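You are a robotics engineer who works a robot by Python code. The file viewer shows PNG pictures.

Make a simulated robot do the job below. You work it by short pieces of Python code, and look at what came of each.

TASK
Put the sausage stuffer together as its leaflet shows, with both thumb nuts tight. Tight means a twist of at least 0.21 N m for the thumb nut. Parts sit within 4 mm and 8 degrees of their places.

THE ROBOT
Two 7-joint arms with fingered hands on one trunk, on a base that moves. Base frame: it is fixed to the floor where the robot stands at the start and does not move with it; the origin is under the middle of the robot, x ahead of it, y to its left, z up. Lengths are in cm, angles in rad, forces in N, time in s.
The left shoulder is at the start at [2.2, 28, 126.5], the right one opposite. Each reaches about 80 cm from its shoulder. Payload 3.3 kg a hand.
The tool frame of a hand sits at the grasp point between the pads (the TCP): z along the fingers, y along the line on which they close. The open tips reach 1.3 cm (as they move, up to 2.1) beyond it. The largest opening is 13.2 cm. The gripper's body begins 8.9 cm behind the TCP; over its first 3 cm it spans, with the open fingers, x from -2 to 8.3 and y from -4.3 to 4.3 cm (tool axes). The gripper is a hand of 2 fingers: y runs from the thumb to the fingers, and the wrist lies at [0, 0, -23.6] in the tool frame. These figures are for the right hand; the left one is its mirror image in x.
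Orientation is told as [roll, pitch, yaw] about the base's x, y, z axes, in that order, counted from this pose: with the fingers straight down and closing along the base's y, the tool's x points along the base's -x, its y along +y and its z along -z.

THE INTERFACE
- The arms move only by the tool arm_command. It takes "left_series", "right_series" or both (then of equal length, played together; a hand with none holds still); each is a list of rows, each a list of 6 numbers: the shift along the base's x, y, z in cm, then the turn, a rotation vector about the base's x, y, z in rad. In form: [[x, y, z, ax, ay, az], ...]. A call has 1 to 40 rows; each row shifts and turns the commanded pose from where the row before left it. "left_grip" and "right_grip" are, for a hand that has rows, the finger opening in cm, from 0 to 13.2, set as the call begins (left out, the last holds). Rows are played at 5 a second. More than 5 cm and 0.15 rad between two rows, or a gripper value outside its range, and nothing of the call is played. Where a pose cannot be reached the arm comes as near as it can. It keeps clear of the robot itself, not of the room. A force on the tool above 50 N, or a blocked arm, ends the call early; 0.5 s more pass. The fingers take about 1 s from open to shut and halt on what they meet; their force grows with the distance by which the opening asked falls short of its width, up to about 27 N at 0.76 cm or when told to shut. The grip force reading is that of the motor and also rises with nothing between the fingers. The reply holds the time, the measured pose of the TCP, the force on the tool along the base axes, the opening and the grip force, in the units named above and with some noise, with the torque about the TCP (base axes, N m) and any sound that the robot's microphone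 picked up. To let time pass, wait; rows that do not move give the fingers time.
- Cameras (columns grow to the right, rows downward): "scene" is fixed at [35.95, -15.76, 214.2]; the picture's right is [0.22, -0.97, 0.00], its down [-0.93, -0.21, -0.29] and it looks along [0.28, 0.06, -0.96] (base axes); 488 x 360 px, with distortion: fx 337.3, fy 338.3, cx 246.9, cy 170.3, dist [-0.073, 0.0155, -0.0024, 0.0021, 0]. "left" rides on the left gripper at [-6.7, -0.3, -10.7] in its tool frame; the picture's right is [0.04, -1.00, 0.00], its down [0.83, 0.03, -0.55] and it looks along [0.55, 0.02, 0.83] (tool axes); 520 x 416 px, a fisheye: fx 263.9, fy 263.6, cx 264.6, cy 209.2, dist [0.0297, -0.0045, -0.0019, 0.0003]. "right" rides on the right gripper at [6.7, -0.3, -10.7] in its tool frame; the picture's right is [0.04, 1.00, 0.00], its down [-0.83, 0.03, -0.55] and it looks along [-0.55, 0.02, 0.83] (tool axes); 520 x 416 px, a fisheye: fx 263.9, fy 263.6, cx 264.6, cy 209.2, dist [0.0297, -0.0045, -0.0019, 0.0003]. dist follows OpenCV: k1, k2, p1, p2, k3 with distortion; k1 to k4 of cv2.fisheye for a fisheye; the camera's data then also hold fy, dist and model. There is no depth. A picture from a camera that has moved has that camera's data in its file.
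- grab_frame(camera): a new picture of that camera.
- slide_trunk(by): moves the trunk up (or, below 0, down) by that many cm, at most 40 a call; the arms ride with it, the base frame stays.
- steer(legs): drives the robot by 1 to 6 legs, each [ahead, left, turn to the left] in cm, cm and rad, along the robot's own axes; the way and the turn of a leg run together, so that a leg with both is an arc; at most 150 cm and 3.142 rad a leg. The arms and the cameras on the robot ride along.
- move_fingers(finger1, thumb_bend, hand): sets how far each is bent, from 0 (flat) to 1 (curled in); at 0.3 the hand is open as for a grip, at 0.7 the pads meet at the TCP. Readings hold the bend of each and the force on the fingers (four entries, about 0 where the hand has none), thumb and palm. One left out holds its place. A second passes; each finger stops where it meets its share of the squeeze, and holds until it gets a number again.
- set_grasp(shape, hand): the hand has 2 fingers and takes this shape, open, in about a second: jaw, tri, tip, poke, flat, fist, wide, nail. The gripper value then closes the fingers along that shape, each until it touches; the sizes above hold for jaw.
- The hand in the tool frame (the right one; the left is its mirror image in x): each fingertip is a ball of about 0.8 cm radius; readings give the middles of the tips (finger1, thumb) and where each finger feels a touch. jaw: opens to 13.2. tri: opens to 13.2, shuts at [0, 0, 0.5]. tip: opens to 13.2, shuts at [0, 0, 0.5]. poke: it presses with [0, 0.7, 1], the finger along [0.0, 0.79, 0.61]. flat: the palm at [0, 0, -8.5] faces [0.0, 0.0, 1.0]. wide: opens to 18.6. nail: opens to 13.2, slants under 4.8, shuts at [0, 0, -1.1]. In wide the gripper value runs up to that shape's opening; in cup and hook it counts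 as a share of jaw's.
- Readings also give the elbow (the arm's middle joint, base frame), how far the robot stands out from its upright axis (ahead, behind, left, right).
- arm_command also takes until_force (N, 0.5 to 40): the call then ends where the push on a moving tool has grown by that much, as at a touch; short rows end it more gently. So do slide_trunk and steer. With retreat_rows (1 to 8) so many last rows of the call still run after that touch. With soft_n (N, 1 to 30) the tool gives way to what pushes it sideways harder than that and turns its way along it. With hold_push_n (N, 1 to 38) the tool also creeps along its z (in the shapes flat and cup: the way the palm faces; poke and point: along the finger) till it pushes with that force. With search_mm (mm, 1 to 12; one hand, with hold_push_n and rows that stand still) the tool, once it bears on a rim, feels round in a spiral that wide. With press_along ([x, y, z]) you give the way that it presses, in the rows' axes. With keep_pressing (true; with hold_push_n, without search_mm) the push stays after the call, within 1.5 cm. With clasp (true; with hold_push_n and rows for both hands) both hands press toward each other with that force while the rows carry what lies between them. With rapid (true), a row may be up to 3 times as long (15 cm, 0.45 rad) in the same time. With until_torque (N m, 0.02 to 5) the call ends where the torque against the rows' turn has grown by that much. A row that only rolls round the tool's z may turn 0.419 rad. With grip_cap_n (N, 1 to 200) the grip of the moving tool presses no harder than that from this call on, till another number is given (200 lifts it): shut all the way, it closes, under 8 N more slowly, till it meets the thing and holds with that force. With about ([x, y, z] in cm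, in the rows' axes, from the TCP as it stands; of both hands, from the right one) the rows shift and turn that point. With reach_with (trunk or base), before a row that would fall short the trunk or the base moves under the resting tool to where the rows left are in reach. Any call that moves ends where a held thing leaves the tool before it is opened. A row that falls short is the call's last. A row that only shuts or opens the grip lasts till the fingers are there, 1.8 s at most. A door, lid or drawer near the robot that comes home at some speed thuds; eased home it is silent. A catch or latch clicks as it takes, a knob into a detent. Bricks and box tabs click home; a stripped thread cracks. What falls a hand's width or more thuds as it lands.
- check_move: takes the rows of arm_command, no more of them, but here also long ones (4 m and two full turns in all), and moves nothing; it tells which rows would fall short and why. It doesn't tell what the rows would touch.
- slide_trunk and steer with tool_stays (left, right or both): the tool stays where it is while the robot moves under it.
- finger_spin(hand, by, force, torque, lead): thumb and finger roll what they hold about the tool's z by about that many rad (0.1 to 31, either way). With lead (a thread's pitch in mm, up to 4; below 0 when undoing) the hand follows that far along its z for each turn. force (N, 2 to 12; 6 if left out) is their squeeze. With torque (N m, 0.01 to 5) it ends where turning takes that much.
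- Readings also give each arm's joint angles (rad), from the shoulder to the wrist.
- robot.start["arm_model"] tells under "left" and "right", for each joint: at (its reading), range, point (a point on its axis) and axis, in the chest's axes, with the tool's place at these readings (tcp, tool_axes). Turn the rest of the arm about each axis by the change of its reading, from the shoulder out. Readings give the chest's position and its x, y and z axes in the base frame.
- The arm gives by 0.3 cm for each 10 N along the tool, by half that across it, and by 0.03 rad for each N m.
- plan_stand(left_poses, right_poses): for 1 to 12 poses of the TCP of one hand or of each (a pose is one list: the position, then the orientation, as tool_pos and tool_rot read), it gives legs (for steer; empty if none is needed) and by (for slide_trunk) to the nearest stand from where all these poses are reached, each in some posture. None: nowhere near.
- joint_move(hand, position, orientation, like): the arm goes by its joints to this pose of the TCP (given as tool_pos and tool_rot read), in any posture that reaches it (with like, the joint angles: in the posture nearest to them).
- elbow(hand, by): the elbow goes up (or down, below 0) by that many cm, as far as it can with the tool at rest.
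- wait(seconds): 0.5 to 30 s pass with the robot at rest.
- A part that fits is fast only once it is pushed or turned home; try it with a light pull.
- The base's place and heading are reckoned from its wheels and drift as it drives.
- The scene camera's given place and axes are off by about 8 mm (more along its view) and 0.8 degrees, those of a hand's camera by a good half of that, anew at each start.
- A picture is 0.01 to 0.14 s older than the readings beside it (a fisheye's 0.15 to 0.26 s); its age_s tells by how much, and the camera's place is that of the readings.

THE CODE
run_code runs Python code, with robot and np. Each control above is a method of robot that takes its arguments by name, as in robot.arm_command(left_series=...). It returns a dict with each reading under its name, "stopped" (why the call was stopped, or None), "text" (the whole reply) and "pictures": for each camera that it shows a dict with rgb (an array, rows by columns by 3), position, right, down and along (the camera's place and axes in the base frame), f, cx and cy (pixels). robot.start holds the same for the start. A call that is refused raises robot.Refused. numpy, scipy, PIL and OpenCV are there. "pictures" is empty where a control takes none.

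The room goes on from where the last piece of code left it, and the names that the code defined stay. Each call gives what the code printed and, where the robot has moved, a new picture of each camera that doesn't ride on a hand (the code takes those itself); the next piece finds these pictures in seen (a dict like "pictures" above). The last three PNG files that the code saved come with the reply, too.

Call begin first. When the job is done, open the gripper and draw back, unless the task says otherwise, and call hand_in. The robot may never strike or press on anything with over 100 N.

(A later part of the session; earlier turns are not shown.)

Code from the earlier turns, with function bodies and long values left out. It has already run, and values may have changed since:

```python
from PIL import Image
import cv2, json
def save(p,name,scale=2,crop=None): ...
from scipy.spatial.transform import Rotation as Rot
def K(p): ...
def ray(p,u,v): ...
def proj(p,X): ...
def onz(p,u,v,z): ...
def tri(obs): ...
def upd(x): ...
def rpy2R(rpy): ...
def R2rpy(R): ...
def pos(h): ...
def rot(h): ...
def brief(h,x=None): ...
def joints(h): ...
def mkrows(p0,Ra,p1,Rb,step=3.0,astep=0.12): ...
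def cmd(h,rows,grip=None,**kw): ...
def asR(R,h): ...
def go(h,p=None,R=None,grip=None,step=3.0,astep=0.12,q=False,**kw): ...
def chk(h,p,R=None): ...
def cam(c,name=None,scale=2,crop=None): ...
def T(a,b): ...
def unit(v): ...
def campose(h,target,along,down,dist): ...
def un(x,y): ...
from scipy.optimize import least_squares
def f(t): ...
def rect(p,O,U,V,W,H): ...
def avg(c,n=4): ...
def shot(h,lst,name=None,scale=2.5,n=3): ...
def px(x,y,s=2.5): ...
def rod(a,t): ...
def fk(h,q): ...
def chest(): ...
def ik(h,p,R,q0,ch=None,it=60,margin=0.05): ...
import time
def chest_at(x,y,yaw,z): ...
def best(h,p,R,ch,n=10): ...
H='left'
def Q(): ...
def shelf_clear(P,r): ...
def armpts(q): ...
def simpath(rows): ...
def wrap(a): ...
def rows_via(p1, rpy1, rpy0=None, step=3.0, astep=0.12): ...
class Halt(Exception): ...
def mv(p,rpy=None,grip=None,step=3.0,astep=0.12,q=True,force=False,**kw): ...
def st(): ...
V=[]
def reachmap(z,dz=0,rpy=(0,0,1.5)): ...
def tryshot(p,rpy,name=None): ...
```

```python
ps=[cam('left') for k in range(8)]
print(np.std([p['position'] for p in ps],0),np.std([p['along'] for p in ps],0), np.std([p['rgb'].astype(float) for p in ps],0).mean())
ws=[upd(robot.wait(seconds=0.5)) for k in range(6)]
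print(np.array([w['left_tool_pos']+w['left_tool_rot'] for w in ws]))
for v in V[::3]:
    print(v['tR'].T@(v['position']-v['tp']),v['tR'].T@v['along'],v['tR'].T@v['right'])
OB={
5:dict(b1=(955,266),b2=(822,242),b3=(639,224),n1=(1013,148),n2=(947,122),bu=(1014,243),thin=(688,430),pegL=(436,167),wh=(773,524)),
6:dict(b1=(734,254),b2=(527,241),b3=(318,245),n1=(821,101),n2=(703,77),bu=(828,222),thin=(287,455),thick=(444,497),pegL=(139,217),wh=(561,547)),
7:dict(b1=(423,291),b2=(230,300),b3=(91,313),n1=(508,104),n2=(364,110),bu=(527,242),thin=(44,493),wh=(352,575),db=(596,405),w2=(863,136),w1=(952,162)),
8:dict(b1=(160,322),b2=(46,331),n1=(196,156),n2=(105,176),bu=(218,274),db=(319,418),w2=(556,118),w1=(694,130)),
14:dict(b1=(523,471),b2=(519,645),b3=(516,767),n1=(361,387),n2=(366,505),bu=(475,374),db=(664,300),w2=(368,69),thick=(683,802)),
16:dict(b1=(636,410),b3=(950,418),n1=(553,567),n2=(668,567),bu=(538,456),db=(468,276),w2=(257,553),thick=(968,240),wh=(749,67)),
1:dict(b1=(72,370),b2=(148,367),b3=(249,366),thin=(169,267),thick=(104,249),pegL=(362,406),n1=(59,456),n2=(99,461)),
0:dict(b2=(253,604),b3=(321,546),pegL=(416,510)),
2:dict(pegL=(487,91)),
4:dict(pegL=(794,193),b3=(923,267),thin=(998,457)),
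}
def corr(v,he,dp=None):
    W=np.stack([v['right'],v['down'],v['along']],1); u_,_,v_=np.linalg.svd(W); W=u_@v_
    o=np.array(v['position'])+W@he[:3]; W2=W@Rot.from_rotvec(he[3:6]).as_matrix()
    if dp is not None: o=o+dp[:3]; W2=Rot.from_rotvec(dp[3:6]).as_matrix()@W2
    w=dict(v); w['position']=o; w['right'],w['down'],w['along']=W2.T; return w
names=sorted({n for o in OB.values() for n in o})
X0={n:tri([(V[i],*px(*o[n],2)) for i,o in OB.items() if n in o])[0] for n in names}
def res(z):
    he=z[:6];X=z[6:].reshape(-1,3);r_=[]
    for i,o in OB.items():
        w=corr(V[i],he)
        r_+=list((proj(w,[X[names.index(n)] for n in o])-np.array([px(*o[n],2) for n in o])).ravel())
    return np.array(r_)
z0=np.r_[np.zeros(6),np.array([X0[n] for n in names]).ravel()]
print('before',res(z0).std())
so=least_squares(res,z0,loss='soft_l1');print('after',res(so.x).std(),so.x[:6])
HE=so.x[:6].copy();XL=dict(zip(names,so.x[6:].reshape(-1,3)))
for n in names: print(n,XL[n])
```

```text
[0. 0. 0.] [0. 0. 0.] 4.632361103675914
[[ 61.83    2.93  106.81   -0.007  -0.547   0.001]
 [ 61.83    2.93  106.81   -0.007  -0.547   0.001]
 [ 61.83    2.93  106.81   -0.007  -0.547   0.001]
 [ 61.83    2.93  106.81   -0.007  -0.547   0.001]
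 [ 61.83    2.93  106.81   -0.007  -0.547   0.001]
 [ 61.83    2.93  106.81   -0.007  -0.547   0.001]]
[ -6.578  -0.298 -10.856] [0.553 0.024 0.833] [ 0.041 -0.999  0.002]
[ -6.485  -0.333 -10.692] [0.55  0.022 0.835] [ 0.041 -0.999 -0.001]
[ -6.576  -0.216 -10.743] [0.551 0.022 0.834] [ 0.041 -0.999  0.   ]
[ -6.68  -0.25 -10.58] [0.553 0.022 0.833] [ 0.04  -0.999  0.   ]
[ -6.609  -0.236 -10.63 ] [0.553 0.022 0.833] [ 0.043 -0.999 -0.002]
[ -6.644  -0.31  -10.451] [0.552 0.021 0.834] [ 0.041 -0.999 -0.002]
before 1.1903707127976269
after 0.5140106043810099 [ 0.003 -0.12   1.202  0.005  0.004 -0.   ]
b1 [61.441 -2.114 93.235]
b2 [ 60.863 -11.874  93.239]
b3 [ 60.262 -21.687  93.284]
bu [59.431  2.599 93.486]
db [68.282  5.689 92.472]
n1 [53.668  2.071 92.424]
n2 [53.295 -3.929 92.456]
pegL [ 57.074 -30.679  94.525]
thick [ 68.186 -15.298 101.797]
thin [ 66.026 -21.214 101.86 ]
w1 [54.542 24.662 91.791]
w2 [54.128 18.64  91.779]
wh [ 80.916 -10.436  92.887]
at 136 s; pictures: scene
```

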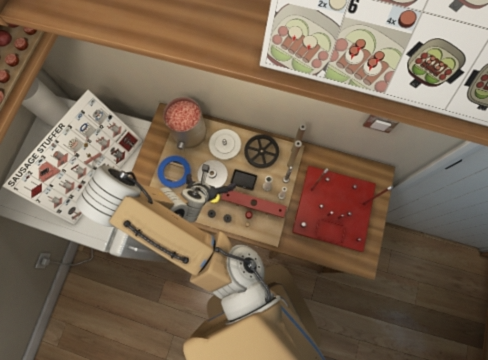

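```python
from scipy import ndimage as ndi
# mask of the open fingers and dark corners
MASK=np.zeros((416,520),np.uint8)
for poly in ([(225,375),(262,385),(265,430),(250,480),(248,580),(275,700),(315,832),(125,832),(112,600),(102,560),(140,500),(150,440),(190,400)],
             [(830,352),(870,368),(920,410),(925,485),(965,520),(955,600),(950,832),(742,832),(790,680),(815,570),(815,470),(797,380)]):
    cv2.fillPoly(MASK,[np.array(poly,np.int32)//2],1)
def circ(C,r,n=48,N=(0,0,1),a=None):
    N=unit(N); e1=unit(np.cross([0,1,0] if abs(N[1])<0.9 else [1,0,0],N)); e2=np.cross(N,e1)
    a=np.linspace(0,2*np.pi,n,endpoint=False) if a is None else np.asarray(a)
    return np.array(C,float)+r*(np.cos(a)[:,None]*e1+np.sin(a)[:,None]*e2)
def fimg(v):
    if '_f' not in v: v['_f']=[ndi.spline_filter(ndi.gaussian_filter(np.asarray(v['rgb'])[...,c].astype(float),0.6)) for c in range(3)]
    return v['_f']
def edge_search(v,uv,nrm,w=2.5,mask=True,thr=6,sign=0):
    s_=np.arange(-w-0.5,w+0.51,0.25); P=uv[:,None,:]+s_[None,:,None]*nrm[:,None,:]
    pr=np.stack([ndi.map_coordinates(f_,[P[...,1],P[...,0]],order=3,prefilter=False,mode='nearest') for f_ in fimg(v)],-1)
    gr=(pr[:,2:]-pr[:,:-2])/0.5; g=np.linalg.norm(gr,axis=-1)/np.sqrt(3); s2=s_[1:-1]
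    if sign: g=g*(np.sign(gr.sum(-1))==sign)
    gw=g*np.exp(-0.5*(s2/(1.2*w))**2); k=np.clip(gw.argmax(1),1,len(s2)-2); i=np.arange(len(k))
    a,b,c=g[i,k-1],g[i,k],g[i,k+1]; off=np.clip(0.5*(a-c)/np.minimum(a-2*b+c,-1e-6),-2,2)*0.25
    d=s2[k]+off; ok=(b>thr)&(np.abs(d)<w-0.05)&(uv[:,0]>4)&(uv[:,0]<515)&(uv[:,1]>4)&(uv[:,1]<411)&(np.hypot(uv[:,0]-264,uv[:,1]-209)<290)
    if mask is not False:
        M=MASK if mask is True else mask
        ok&=M[np.clip(uv[:,1],0,415).astype(int),np.clip(uv[:,0],0,519).astype(int)]==0
    return uv+d[:,None]*nrm,ok
def cedges(v,w_,C,r,n=36,N=(0,0,1),a=None,**kw):
    a=np.linspace(0,2*np.pi,n,endpoint=False) if a is None else np.asarray(a)
    uv=proj(w_,circ(C,r,N=N,a=a)); t=proj(w_,circ(C,r,N=N,a=a+0.01))-uv; t/=np.linalg.norm(t,axis=1)[:,None]; nr=np.c_[t[:,1],-t[:,0]]
    out=proj(w_,circ(C,r*1.02,N=N,a=a))-uv; nr*=np.sign((out*nr).sum(1))[:,None]
    e,ok=edge_search(v,uv,nr,**kw); return a[ok],e[ok],nr[ok]
for v in V: fimg(v)
CI={'b1':[*XL['b1'],0.4],'b2':[*XL['b2'],1.0],'b3':[*XL['b3'],0.4],'bu':[*XL['bu'],0.65],'n1':[*XL['n1'],0.35],'n2':[*XL['n2'],0.35],
    'w1':[*XL['w1'],1.0],'w2':[*XL['w2'],1.0],'thick':[*XL['thick'],0.75],'thin':[*XL['thin'],0.42],'pegL':[*XL['pegL'],0.6],'disc':[68.28,5.69,91.2,5.3],'ring':[66,19.4,92.6,3.55]}
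CI={k:np.array(v) for k,v in CI.items()}
def calib(src,HE0,w=2.5,its=2,sp=0.08,sr=0.002):
    global CI
    he=HE0.copy();DP=np.zeros((len(src),6));ks=list(CI)
    for it in range(its):
        E=[]
        for i,v in enumerate(src):
            w_=corr(v,he,DP[i])
            for j,k in enumerate(ks):
                C=CI[k];d=C[:3]-w_['position']
                if np.linalg.norm(d)>36 or -d[2]/np.linalg.norm(d)<0.55: continue
                n=48 if C[3]>2 else 16
                a,e,nr=cedges(v,w_,C[:3],C[3],n,w=w if C[3]>0.5 else min(w,2))
                if len(a)>0.7*n: E.append((i,j,a,e,nr))
        def rs(z):
            Cs=z[6:6+4*len(ks)].reshape(-1,4);D=z[6+4*len(ks):].reshape(-1,6);W=[corr(v,z[:6],D[i]) for i,v in enumerate(src)]
            r_=[((proj(W[i],circ(Cs[j,:3],Cs[j,3],a=a))-e)*nr).sum(1)/0.5 for i,j,a,e,nr in E]
            return np.concatenate(r_+[(D[:,:3]/sp).ravel(),(D[:,3:]/sr).ravel()])
        z=np.r_[he,np.array([CI[k] for k in ks]).ravel(),DP.ravel()]
        so=least_squares(rs,z,loss='soft_l1',max_nfev=12,x_scale='jac');z=so.x
        he=z[:6];CI=dict(zip(ks,z[6:6+4*len(ks)].reshape(-1,4)));DP=z[6+4*len(ks):].reshape(-1,6)
        print(it,len(E),'mad px',np.median(np.abs(so.fun[:-DP.size]))*0.5,'he',he.round(4),'DP std',DP.std(0).round(4))
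    return he,DP
t0=time.time();HE,DP=calib(V,HE,its=3);print(time.time()-t0)
for k in CI: print(k,CI[k])
for i,v in enumerate(V): print(i,DP[i,:3],(v['tp']+v['tR']@[-6.65,-0.28,-10.68]-v['position']))
```

```text
0 70 mad px 0.1425729488238993 he [ 0.004 -0.14   1.333  0.005  0.006  0.001] DP std [0.046 0.037 0.051 0.001 0.001 0.001]
1 88 mad px 0.12248363789175427 he [ 0.005 -0.195  1.472  0.005  0.006  0.001] DP std [0.043 0.038 0.054 0.001 0.001 0.001]
2 88 mad px 0.12262370377018887 he [ 0.009 -0.205  1.504  0.005  0.006  0.001] DP std [0.044 0.039 0.054 0.001 0.001 0.001]
71.48178553581238
b1 [61.518 -2.093 92.922  0.506]
b2 [ 60.932 -11.888  92.924   1.261]
b3 [ 60.349 -21.68   92.928   0.497]
bu [59.517  2.619 93.149  0.762]
n1 [53.747  2.088 92.151  0.416]
n2 [53.388 -3.909 92.149  0.418]
w1 [54.584 24.647 91.593  1.136]
w2 [54.232 18.641 91.597  1.142]
thick [ 68.255 -15.326 101.584   0.898]
thin [ 66.102 -21.213 101.579   0.497]
pegL [ 57.16  -30.69   94.4     0.642]
disc [-209463.099  253107.034 -156833.658   51281.468]
ring [65.881 19.345 92.158  3.533]
0 [-0. -0. -0.] [ 0.124 -0.081 -0.12 ]
1 [-0.004  0.01   0.022] [ 0.033  0.007 -0.022]
2 [-0.025 -0.014  0.006] [0.058 0.022 0.253]
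3 [-0.006  0.047  0.028] [-0.14   0.102 -0.013]
4 [ 0.094 -0.043  0.01 ] [0.144 0.016 0.099]
5 [-0.044 -0.003 -0.1  ] [ 0.034  0.051 -0.072]
6 [-0.013 -0.028 -0.099] [-0.074  0.064 -0.064]
7 [-0.022  0.055 -0.023] [0.011 0.059 0.003]
8 [-0.027 -0.032  0.094] [ 0.022 -0.025  0.22 ]
9 [-0.014 -0.054 -0.008] [-0.023  0.035  0.1  ]
10 [0.05  0.027 0.025] [0.05  0.104 0.171]
11 [-0.037  0.016  0.068] [-0.038  0.037  0.131]
12 [-0.017  0.038 -0.108] [-0.012  0.044  0.063]
13 [ 0.103 -0.029  0.009] [ 0.09  -0.091  0.152]
14 [ 0.037 -0.057 -0.03 ] [ 0.071 -0.038  0.073]
15 [-0.042 -0.002  0.017] [-0.003  0.029  0.229]
16 [0.038 0.084 0.022] [-0.006  0.096  0.122]
at 136 s; pictures: none, as the robot has not moved
```

```python
CI.pop('disc')
# mean nominal mount
MP=np.mean([v['tR'].T@(v['position']-v['tp']) for v in V],0)
MR=Rot.from_matrix([v['tR'].T@np.stack([v['right'],v['down'],v['along']],1) for v in V]).mean().as_matrix()
print(MP,MR)
def fuse(v):
    W=np.stack([v['right'],v['down'],v['along']],1)
    W=Rot.from_matrix([W,v['tR']@MR]).mean().as_matrix()
    w=dict(v); w['position']=0.5*(np.array(v['position'])+v['tp']+W@MR.T@MP); w['right'],w['down'],w['along']=W.T
    return w
VF=[fuse(v) for v in V]
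t0=time.time();HE,DP=calib(VF,HE,its=1,w=2,sp=0.05,sr=0.0012);print(time.time()-t0)
def toolcam(he):
    w=dict(V[0]);w['position']=MP;w['right'],w['down'],w['along']=MR.T;return corr(w,he)
def draw(v,w_,curves,name,scale=2.5,crop=None,pts=None):
    crop=crop or (0,0,520,416)
    im=Image.fromarray(np.asarray(v['rgb'])).crop(crop);im=np.array(im.resize((int(im.width*scale),int(im.height*scale)),Image.BICUBIC))
    for k,c in enumerate(curves):
        uv=(proj(w_,c)+0.5-crop[:2])*scale-0.5
        col=[(0,255,0),(0,255,255),(255,0,255),(255,255,0)][k%4]
        for u_,v_ in uv:
            if abs(u_)<5000 and abs(v_)<5000: cv2.circle(im,(int(round(u_*16)),int(round(v_*16))),16,col,-1,cv2.LINE_AA,4)
    if name: Image.fromarray(im).save(name)
    return im
tc=toolcam(HE);t0c=toolcam(np.zeros(6));print(tc['position'])
def ball(w_,C,r): return circ(C,r,40,N=np.array(C)-w_['position'])
tips=[[0,7.4,0.5],[0,-7.45,0.5]]
im=draw(V[7],tc,[ball(tc,t,0.8) for t in tips],'a.png',2.5,(60,140,480,280))
im=draw(V[7],t0c,[ball(t0c,t,0.8) for t in tips],'b.png',2.5,(60,140,480,280))
```

```text
[ -6.646  -0.266 -10.607] [[ 0.041  0.833  0.552]
 [-0.999  0.034  0.022]
 [ 0.    -0.552  0.834]]
0 86 mad px 0.12207553121593219 he [ 0.013 -0.173  1.402  0.005  0.006  0.001] DP std [0.036 0.028 0.035 0.001 0.    0.001]
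45.53207182884216
[-6.016 -0.254 -9.343]
at 136 s; pictures: a.png, b.png
```

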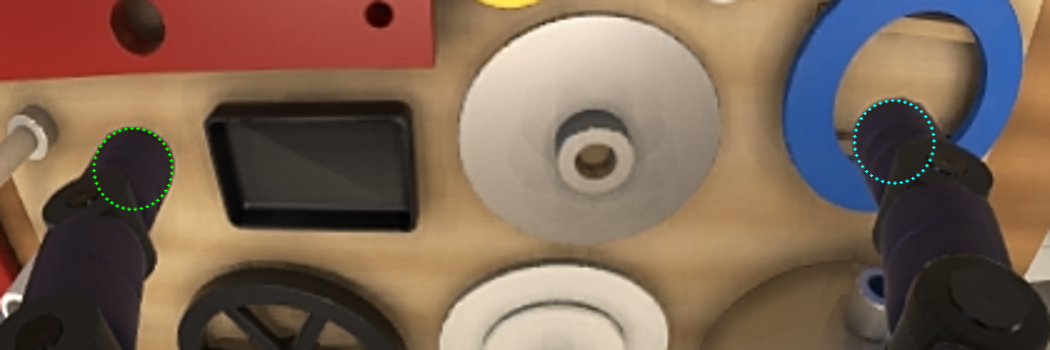

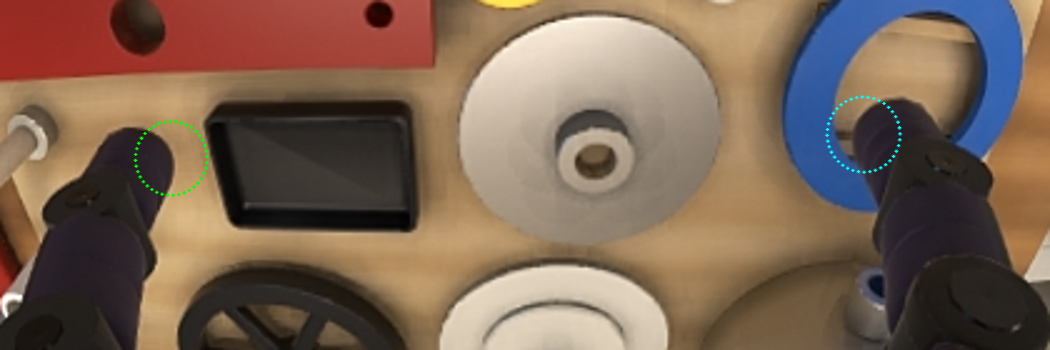

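```python
W=[corr(v,HE,DP[i]) for i,v in enumerate(VF)]
PO={
1:dict(cFL=(350,108),cFR=(696,107),cNR=(702,455),cNL=(336,451),pFL=(446,135),pFR=(596,134),pNL=(439,280),pNR=(597,280),pinL=(482,305),pinR=(550,306),pegR=(674,408),rbL=(381,213),rbR=(662,213),spin=(128,135)),
4:dict(cNR=(271,116),cNL=(829,122),cFL=(737,533),cFR=(352,535),pNR=(442,352),pNL=(659,355),pFR=(458,515),pFL=(635,514),pinR=(507,344),pinL=(608,345),pegR=(310,187),rbR=(371,428),rbL=(722,427),spin=(990,633)),
2:dict(pNL=(674,128),pNR=(718,300),pFL=(843,89),pFR=(868,257),pinL=(670,210),pinR=(689,285),pegR=(611,418),cNL=(415,72),cNR=(571,442),cFR=(903,337)),
0:dict(cNL=(426,551),cNR=(668,353),cFR=(466,124),cFL=(244,322),pFL=(321,290),pFR=(417,204),pNL=(398,387),pNR=(501,300),pinL=(437,383),pinR=(481,348),pegR=(621,343),spin=(123,466)),
5:dict(pNL=(358,335),pFL=(386,490),pinL=(261,328),pegR=(81,221),cNL=(503,91),cFL=(512,516),rbL=(455,406),spin=(683,643)),
6:dict(spin=(289,659),pNL=(128,359),pFL=(85,485)),
}
PP={}
for n in sorted({n for o in PO.values() for n in o}):
    X,e=tri([(W[i],*px(*o[n],2)) for i,o in PO.items() if n in o]);PP[n]=X;print(n,X,e)
print('centre',np.mean([PP[k] for k in('pFL','pFR','pNL','pNR')],0),np.linalg.norm(PP['pFL']-PP['pNR']),np.linalg.norm(PP['pFR']-PP['pNL']))
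print('rod tops',onz(W[0],*px(461,17,2),116.3),onz(W[0],*px(84,381,2),116.3))
def topview(w_,cx,cy,z,hx,hy,s=40):
    # picture: up = +x, left = +y
    return rect(w_,[cx+hx,cy+hy,z],[0,-2*hy,0],[-2*hx,0,0],int(2*hy*s),int(2*hx*s))
save(topview(W[4],58,-41,91.6,7,8,70),'a.png',1);save(topview(W[2],58,-41,91.6,7,8,70),'b.png',1)
```

```text
cFL [ 79.59 -28.82  91.48] [0.07, 0.17, 0.19, 0.03]
cFR [ 78.43 -54.61  91.48] [0.06, 0.03, 0.05, 0.02]
cNL [ 53.96 -27.74  91.56] [0.19, 0.09, 0.11, 0.2, 0.07]
cNR [ 52.71 -53.62  90.9 ] [0.14, 0.12, 0.06, 0.13]
pFL [ 72.21 -36.84  97.87] [0.96, 1.01, 1.19, 1.32, 2.24, 2.41]
pFR [ 75.05 -46.73  93.17] [0.03, 0.04, 0.02, 0.06]
pNL [ 65.24 -35.91  93.03] [0.1, 0.09, 0.01, 0.1, 0.08, 0.03]
pNR [ 64.75 -46.29  92.85] [0.09, 0.08, 0.03, 0.14]
pegR [ 56.21 -50.74  94.12] [0.03, 0.05, 0.03, 0.07, 0.03]
pinL [ 62.85 -39.03  96.91] [0.08, 0.09, 0.02, 0.06, 0.04]
pinR [ 62.56 -42.92  97.11] [0.05, 0.09, 0.04, 0.08]
rbL [ 70.61 -31.5   91.71] [0.06, 0.04, 0.02]
rbR [ 69.62 -51.09  91.91] [0.04, 0.04]
spin [ 72.35 -21.61 106.69] [0.02, 0.04, 0.03, 0.02, 0.02]
centre [ 69.312 -41.442  94.23 ] 13.044328269405057 14.605755714785868
rod tops [ 70.286 -51.583 116.3  ] [ 71.374 -30.726 116.3  ]
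at 136 s; pictures: a.png, b.png
```

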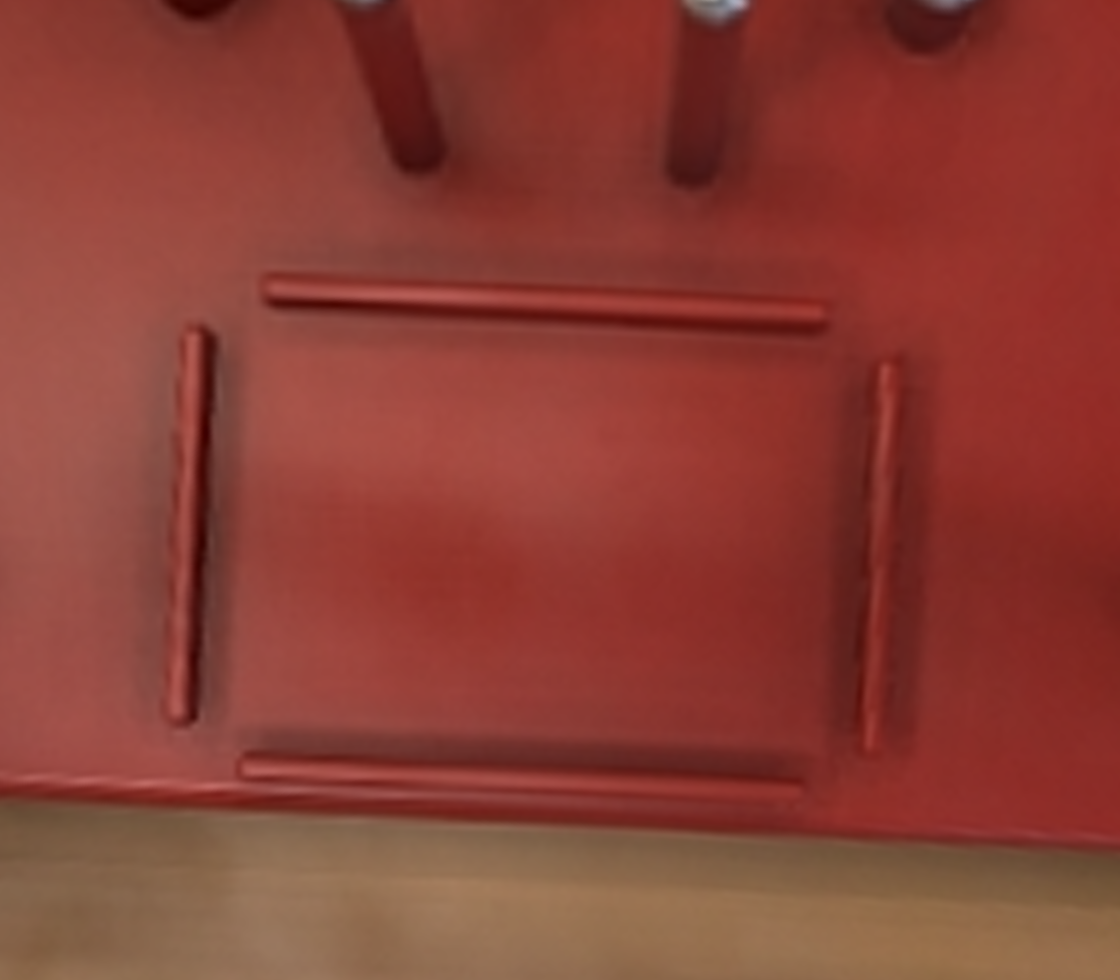

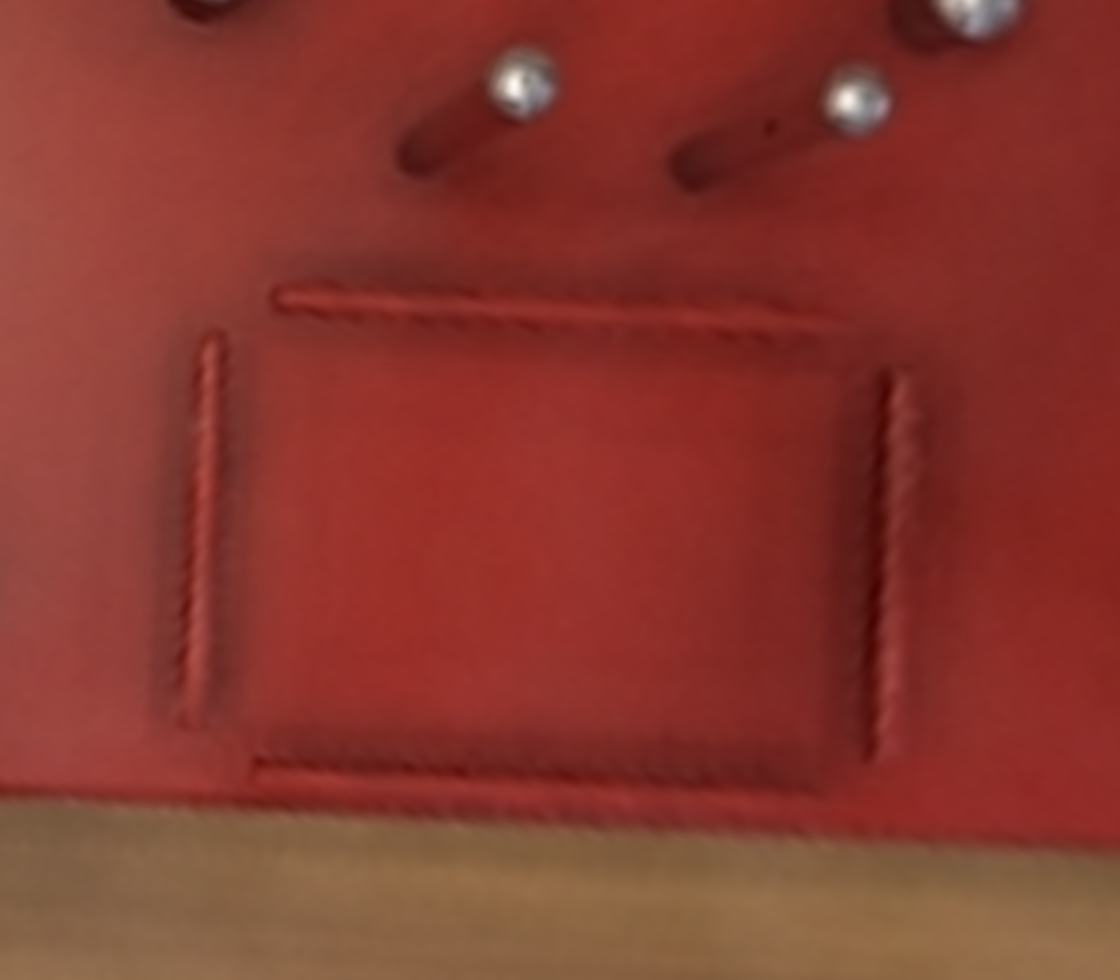

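```python
PC=np.array([70.13,-41.31,91.5]);PTH=-0.049
def plate(a,b,z=0): return PC+np.array([a*np.cos(PTH)-b*np.sin(PTH),a*np.sin(PTH)+b*np.cos(PTH),z])
for v,w_ in zip(V,W): w_['_f']=v['_f']
def fitc(ws,C,r,w=3,fix=(),n=48,a=None,N=(0,0,1),its=3,minfrac=0.3,q=False,**kw):
    z=np.r_[np.array(C,float),r];free=[i for i in range(4) if i not in fix]
    for it in range(its):
        E=[]
        for w_ in ws:
            aa=a(w_,z) if callable(a) else a
            A_,e,nr=cedges(w_,w_,z[:3],z[3],n,N=N,a=aa,w=w if it==0 else max(1.5,w*0.6),**kw)
            if len(A_)>minfrac*(n if aa is None else len(aa)): E.append((w_,A_,e,nr))
        if not E: print('no edges');return z
        def rs(t):
            y=z.copy();y[free]=t
            return np.concatenate([((proj(w_,circ(y[:3],y[3],N=N,a=A_))-e)*nr).sum(1) for w_,A_,e,nr in E])
        so=least_squares(rs,z[free],loss='cauchy',f_scale=0.4);z[free]=so.x
    if not q: print(z,'views',len(E),'pts',len(so.fun),'mad',np.median(np.abs(so.fun)).round(2))
    return z
def side(far,half=1.3,n=24):
    def f(w_,z):
        d=z[:2]-w_['position'][:2]; a0=np.arctan2(d[1],d[0])+(0 if far else np.pi); return a0+np.linspace(-half,half,n)
    return f
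WB=W[6:]
for k in CI: print(k,CI[k])
print('board',tri([(W[7],*px(48,102,2)),(W[14],*px(341,748,2)),(W[5],*px(586,-0,2))][:2]),tri([(W[7],*px(992,107,2)),(W[8],*px(765,58,2))]),tri([(W[1],*px(302,529,2)),(W[4],*px(893,18,2)),(W[2],*px(293,65,2))]))
save(topview(W[16],68,3,91,20,24,28),'a.png',1);save(topview(W[7],68,3,91,20,24,28),'b.png',1)
```

```text
b1 [61.521 -2.072 93.055  0.504]
b2 [ 60.933 -11.861  93.051   1.259]
b3 [ 60.348 -21.654  93.05    0.493]
bu [59.522  2.64  93.289  0.76 ]
n1 [53.754  2.109 92.284  0.412]
n2 [53.396 -3.886 92.28   0.413]
w1 [54.605 24.627 91.753  1.132]
w2 [54.252 18.627 91.77   1.138]
thick [ 68.254 -15.305 101.698   0.894]
thin [ 66.096 -21.198 101.692   0.493]
pegL [ 57.158 -30.659  94.505   0.639]
ring [65.863 19.402 92.158  3.503]
board (array([ 48.01, -22.8 ,  91.19]), [0.0, 0.0]) (array([50.91, 28.29, 90.73]), [0.0, 0.0]) (array([ 47.82, -23.68,  90.72]), [0.04, 0.04, 0.04])
at 136 s; pictures: a.png, b.png
```

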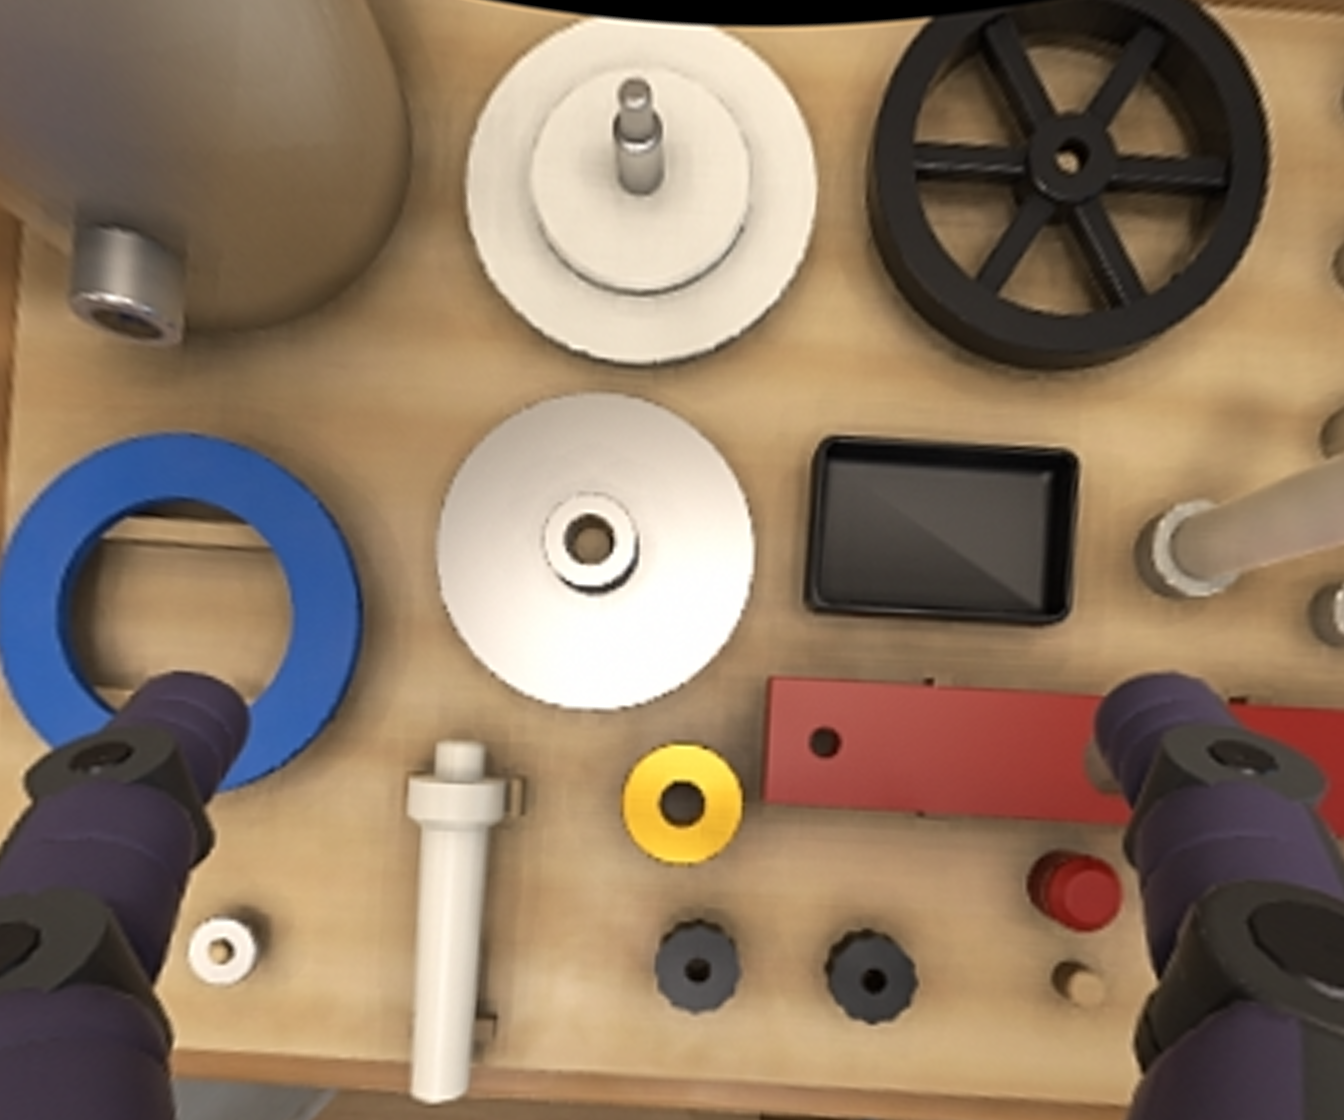

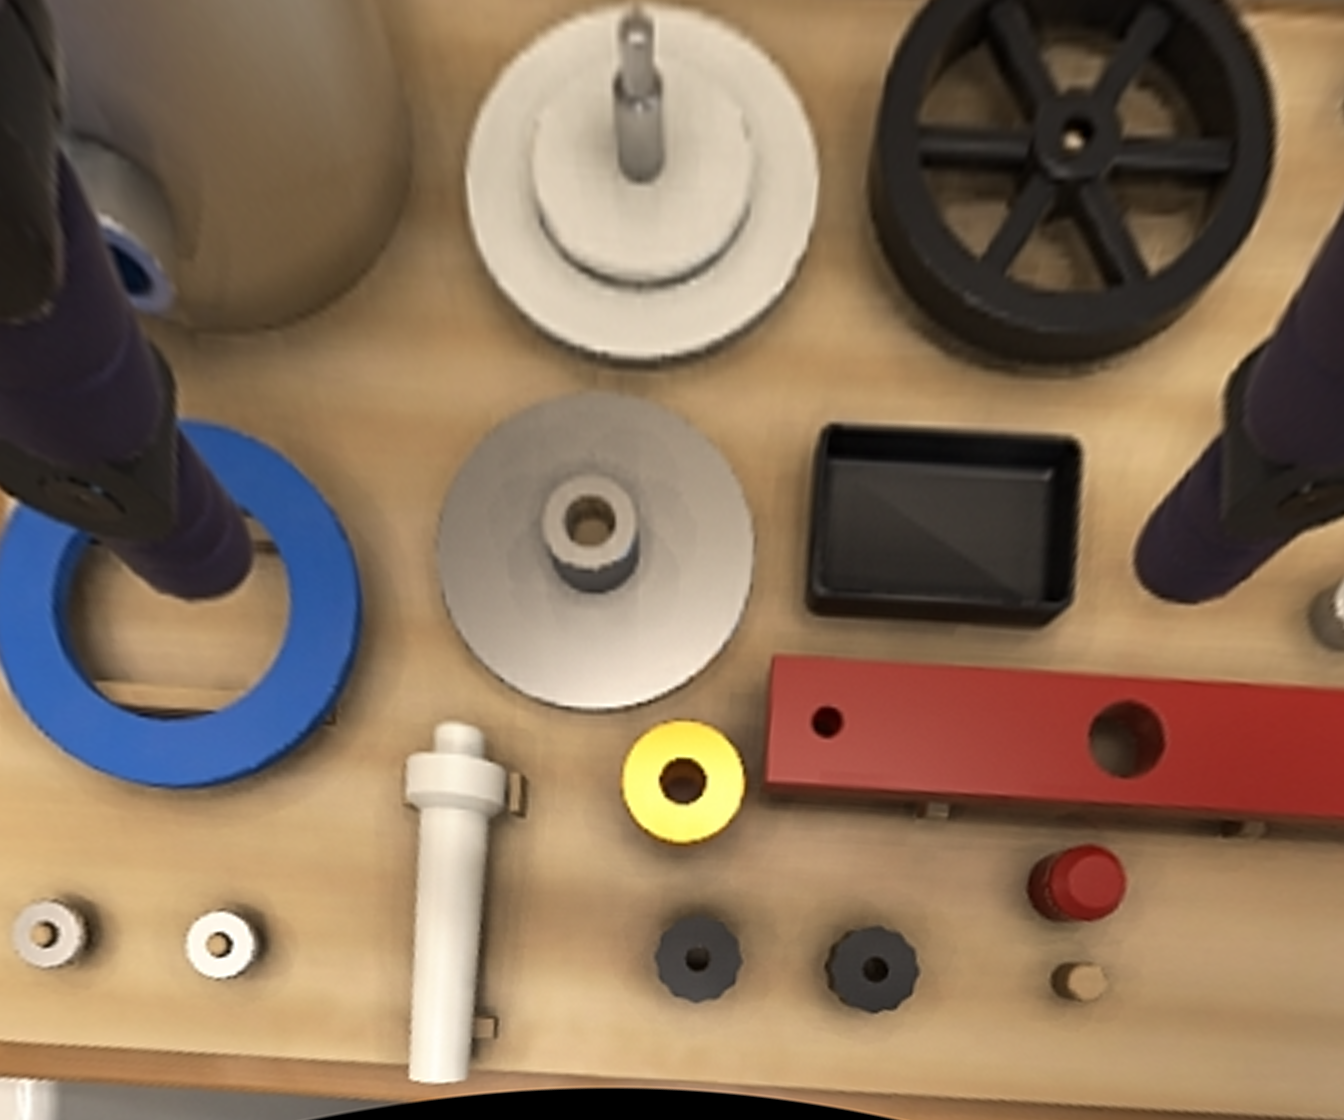

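```python
G={}
def F_(n,C,r,**kw):
    print(n,end=' ');G[n]=fitc(kw.pop('ws',WB),C,r,**kw)
F_('disc',[68.32,5.71,91],5.63,a=side(True))
F_('boss',[68.32,5.71,92.3],1.55,a=side(True),w=2)
F_('bosshole',[68.32,5.71,92.3],0.8,w=2)
F_('pist',[81.4,4.07,91.2],6.2,a=side(True))
F_('pistn',[81.4,4.07,91.2],6.2,a=side(False))
F_('pist2',[81.4,4.07,91.8],3.8,a=side(False),w=2)
F_('ringI',[65.85,20.3,92.6],4.0,a=side(False))
F_('ringO',[65.85,20.3,92.6],6.15,a=side(True))
F_('wheel',[80.95,-10.4,92.6],6.6,a=side(True))
F_('wheelB',[80.95,-10.4,90.8],6.6,a=side(False))
F_('whole',[80.95,-10.4,92.6],0.5,w=2,thr=2,n=16)
F_('bushO',[59.52,2.64,93.3],2.0,a=side(True))
F_('cap',[56.3,-11.0,92.7],1.25,a=side(True))
F_('nutO',[53.75,2.1,92.28],1.45,a=side(True))
print('cap',tri([(W[6],*px(540,134,2)),(W[7],*px(228,201,2)),(W[14],*px(435,626,2)),(W[16],*px(797,500,2)),(W[5],*px(840,156,2))]))
print('stud',tri([(W[6],*px(778,561,2)),(W[7],*px(566,605,2)),(W[14],*px(921,343,2)),(W[16],*px(493,32,2)),(W[8],*px(339,607,2))]))
print('stud shoulder',tri([(W[7],*px(566,585,2)),(W[14],*px(904,341,2)),(W[16],*px(494,48,2))]))
print('outlet',tri([(W[8],*px(578,527,2)),(W[14],*px(782,22,2)),(W[16],*px(206,182,2)),(W[6],*px(983,468,2))]))
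cv_=[circ(G[k][:3],G[k][3],60 if G[k][3]>2 else 20) for k in G]
draw(W[7],W[7],cv_,'a.png',2.5);draw(W[8],W[8],cv_,'b.png',2.5);
```

```text
disc [68.305  5.73  91.158  5.587] views 10 pts 208 mad 0.18
boss [68.305  5.733 92.73   1.482] views 10 pts 223 mad 0.15
bosshole [68.31   5.736 92.684  0.861] views 10 pts 480 mad 0.11
pist [81.021  4.061 91.493  6.153] views 10 pts 203 mad 0.15
pistn [81.042  4.062 91.422  6.159] views 10 pts 229 mad 0.15
pist2 [80.964  4.052 91.802  3.755] views 9 pts 206 mad 0.14
ringI [65.858 19.927 92.267  4.012] views 9 pts 201 mad 0.1
ringO [65.851 19.93  92.248  6.193] views 9 pts 166 mad 0.12
wheel [ 81.088 -10.374  92.811   6.571] views 5 pts 94 mad 0.12
wheelB [ 80.685 -10.127  90.906   6.219] views 10 pts 159 mad 0.48
Traceback (most recent call last):
  File "code32", line 15, in <module>
    F_('whole',[80.95,-10.4,92.6],0.5,w=2,thr=2,n=16)
    ~~^^^^^^^^^^^^^^^^^^^^^^^^^^^^^^^^^^^^^^^^^^^^^^^
TypeError: F_() got multiple values for argument 'n'
at 136 s; pictures: none, as the robot has not moved
```

```python
def F_(nm,C,r,**kw):
    print(nm,end=' ');G[nm]=fitc(kw.pop('ws',WB),C,r,**kw)
F_('whole',[81.05,-10.4,92.7],0.5,w=2,thr=2,n=16)
F_('wheelB',[81.05,-10.38,90.8],6.55,a=side(False),fix=(0,1),w=2)
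F_('bushO',[59.52,2.64,93.3],2.0,a=side(True))
F_('nutO',[53.75,2.1,92.28],1.45,a=side(True))
X,e=tri([(W[6],*px(540,134,2)),(W[7],*px(228,201,2)),(W[14],*px(435,626,2)),(W[16],*px(797,500,2)),(W[5],*px(840,156,2))]);print('cap',X,e)
F_('cap',X-[0,0,0.3],1.25,a=side(True))
print('stud',tri([(W[6],*px(778,561,2)),(W[7],*px(566,605,2)),(W[14],*px(921,343,2)),(W[16],*px(493,32,2)),(W[8],*px(339,607,2))]))
print('stud shoulder',tri([(W[7],*px(566,585,2)),(W[14],*px(904,341,2)),(W[16],*px(494,48,2))]))
print('outlet',tri([(W[8],*px(578,527,2)),(W[14],*px(782,22,2)),(W[16],*px(206,182,2)),(W[6],*px(983,468,2))]))
cv_=[circ(G[k][:3],G[k][3],60 if G[k][3]>2 else 20) for k in G]+[circ([82.7,19,90.7],6.65,80),circ([82.7,19,106],6.65,80)]
draw(W[7],W[7],cv_,'a.png',2.5);draw(W[8],W[8],cv_,'b.png',2.5);
```

```text
whole [ 80.993 -10.341  92.634   0.297] views 6 pts 96 mad 0.22
wheelB [ 81.05  -10.38   90.541   6.422] views 10 pts 150 mad 0.56
bushO [59.522  2.647 93.344  1.923] views 10 pts 240 mad 0.16
nutO [53.756  2.109 92.267  1.452] views 10 pts 240 mad 0.26
cap [ 56.31 -11.07  92.33] [0.17, 0.04, 0.03, 0.08, 0.11]
cap [ 56.341 -11.091  92.267   1.285] views 9 pts 205 mad 0.09
stud (array([81.03,  4.06, 95.24]), [0.05, 0.05, 0.09, 0.08, 0.08])
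stud shoulder (array([81.52,  4.11, 93.22]), [0.04, 0.12, 0.08])
outlet (array([74.39, 19.45, 95.04]), [0.18, 0.1, 0.04, 0.08])
at 136 s; pictures: a.png, b.png
```

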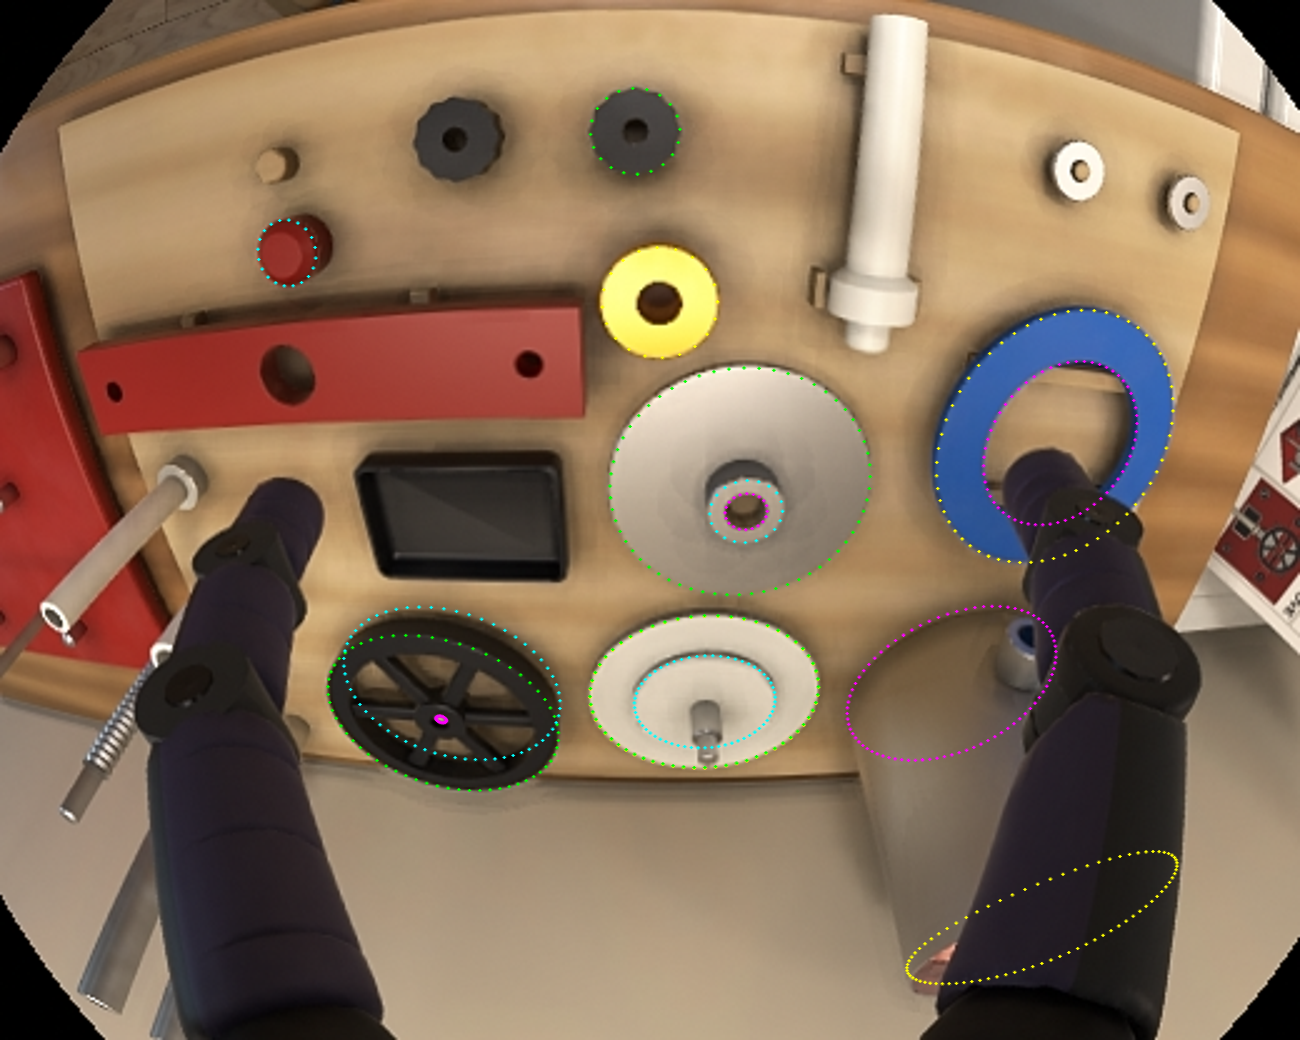

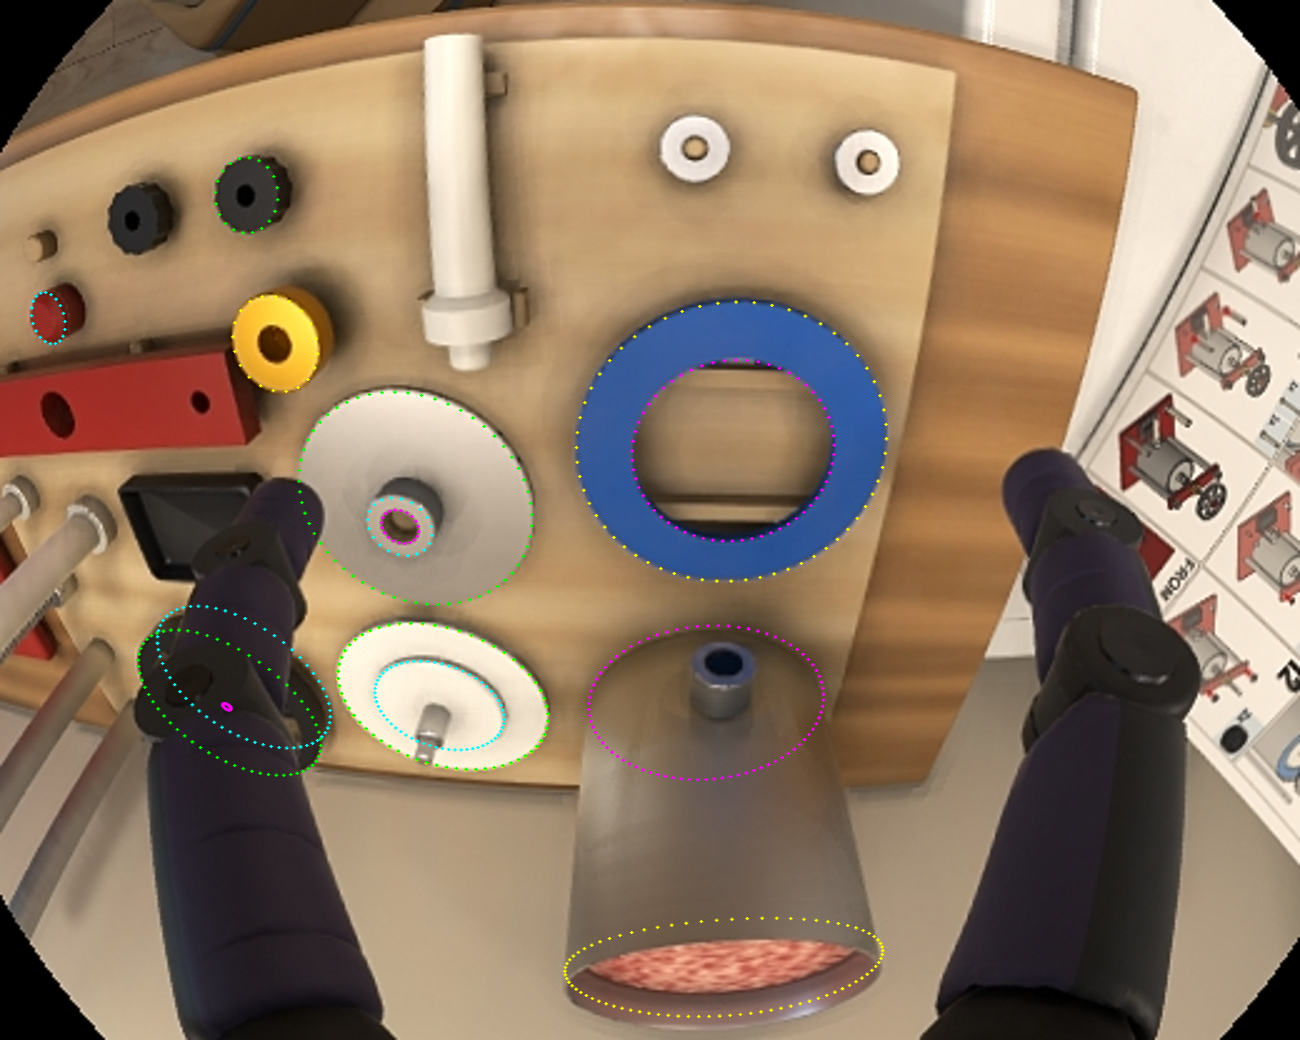

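```python
def rrect(C,hx,hy,th,n=10):
    t=np.linspace(-0.75,0.75,n);P_=np.r_[np.c_[np.full(n,hx),t*hy],np.c_[np.full(n,-hx),t*hy],np.c_[t*hx,np.full(n,hy)],np.c_[t*hx,np.full(n,-hy)]]
    Nn=np.r_[[[1,0]]*n,[[-1,0]]*n,[[0,1]]*n,[[0,-1]]*n];R2=np.array([[np.cos(th),-np.sin(th)],[np.sin(th),np.cos(th)]])
    return np.c_[P_@R2.T+C[:2],np.full(4*n,C[2])],np.c_[Nn@R2.T,np.zeros(4*n)]
def fitrect(ws,z,zb,w=3,its=3,fix=()):
    # silhouette of a box: z=[x,y,ztop,hx,hy,th]; near sides use the bottom edge at zb
    z=np.array(z,float);free=[i for i in range(6) if i not in fix]
    def pts(y,w_):
        P_,Nn=rrect(y[:3],y[3],y[4],y[5]);near=((w_['position']-P_)*Nn).sum(1)>0
        return P_,Nn,near
    for it in range(its):
        E=[]
        for w_ in ws:
            P_,Nn,near=pts(z,w_);uv=proj(w_,P_);t=proj(w_,P_+0.02*np.cross([0,0,1],Nn))-uv;t/=np.linalg.norm(t,axis=1)[:,None];nr=np.c_[t[:,1],-t[:,0]]
            e,ok=edge_search(w_,uv,nr,w=w if it==0 else 2);ok&=~near;E.append((w_,ok,e,nr))
        def rs(t):
            y=z.copy();y[free]=t
            return np.concatenate([((proj(w_,pts(y,w_)[0])-e)*nr).sum(1)[ok] for w_,ok,e,nr in E])
        so=least_squares(rs,z[free],loss='cauchy',f_scale=0.4);z[free]=so.x
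    print(z,len(so.fun),np.median(np.abs(so.fun)));return z
TRAY=fitrect(WB,[68.6,-6.5,92,3.05,4.55,-0.06],90.7,w=4)
mv([62,-2,106],[0,0,1.5]);mv([64,-4,104],[0,0,3.08]);st()
def grip(w,n=1,**kw): return cmd(H,[[0]*6]*n,w,**kw)
JAW={}
for w_ in (12,10,8,6,4,2,1,0):
    x=grip(w_);JAW[w_]=x['left_fingertips'];print(w_,x['left_width'],x['left_fingertips'],x['left_bend'],x['left_grasp_force'])
    if w_ in (6,2): cam('left',f'w{w_}.png',1.5)
```

```text
[70.791 -6.449 92.125  1.012  4.518 -0.062] 192 0.15873709138329078
left t 143.8 pos [63.79, -4.04, 104.13] rot [0.003, 0.001, 3.075] F [-0.1, -0.5, -0.5] M [0.05, -0.02, 0.01] w 13.17 gf 0.1 stop: None
left q [0.375, 1.998, -1.192, 2.138, -0.707, -0.026, 1.042] elbow [55.64, 6.63, 150.42] chest [13.33, -29.15, 140.68]
shelf 5.2
12 11.75 [[-0.05, 6.75, 0.51], [-0.06, -6.73, 0.53]] [0.34, 0.34] 0.1
10 9.95 [[0.02, 5.62, 0.62], [-0.02, -5.91, 0.49]] [0.41, 0.39] 0.0
8 7.78 [[-0.05, 4.7, 0.53], [-0.01, -4.73, 0.47]] [0.47, 0.47] 0.0
6 5.85 [[0.07, 3.64, 0.51], [0.04, -3.85, 0.46]] [0.53, 0.52] 0.1
4 3.97 [[-0.01, 2.71, 0.51], [0.03, -2.85, 0.47]] [0.59, 0.58] 0.0
2 2.1 [[-0.02, 1.62, 0.51], [-0.03, -1.77, 0.36]] [0.65, 0.64] 0.1
1 0.97 [[0.0, 0.57, 0.15], [0.02, -0.73, 0.19]] [0.71, 0.68] 0.1
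0 0.0 [[-0.07, 0.55, 0.37], [0.02, -0.64, 0.41]] [0.71, 0.71] 26.8
at 153 s; pictures: scene, w6.png, w2.png
```

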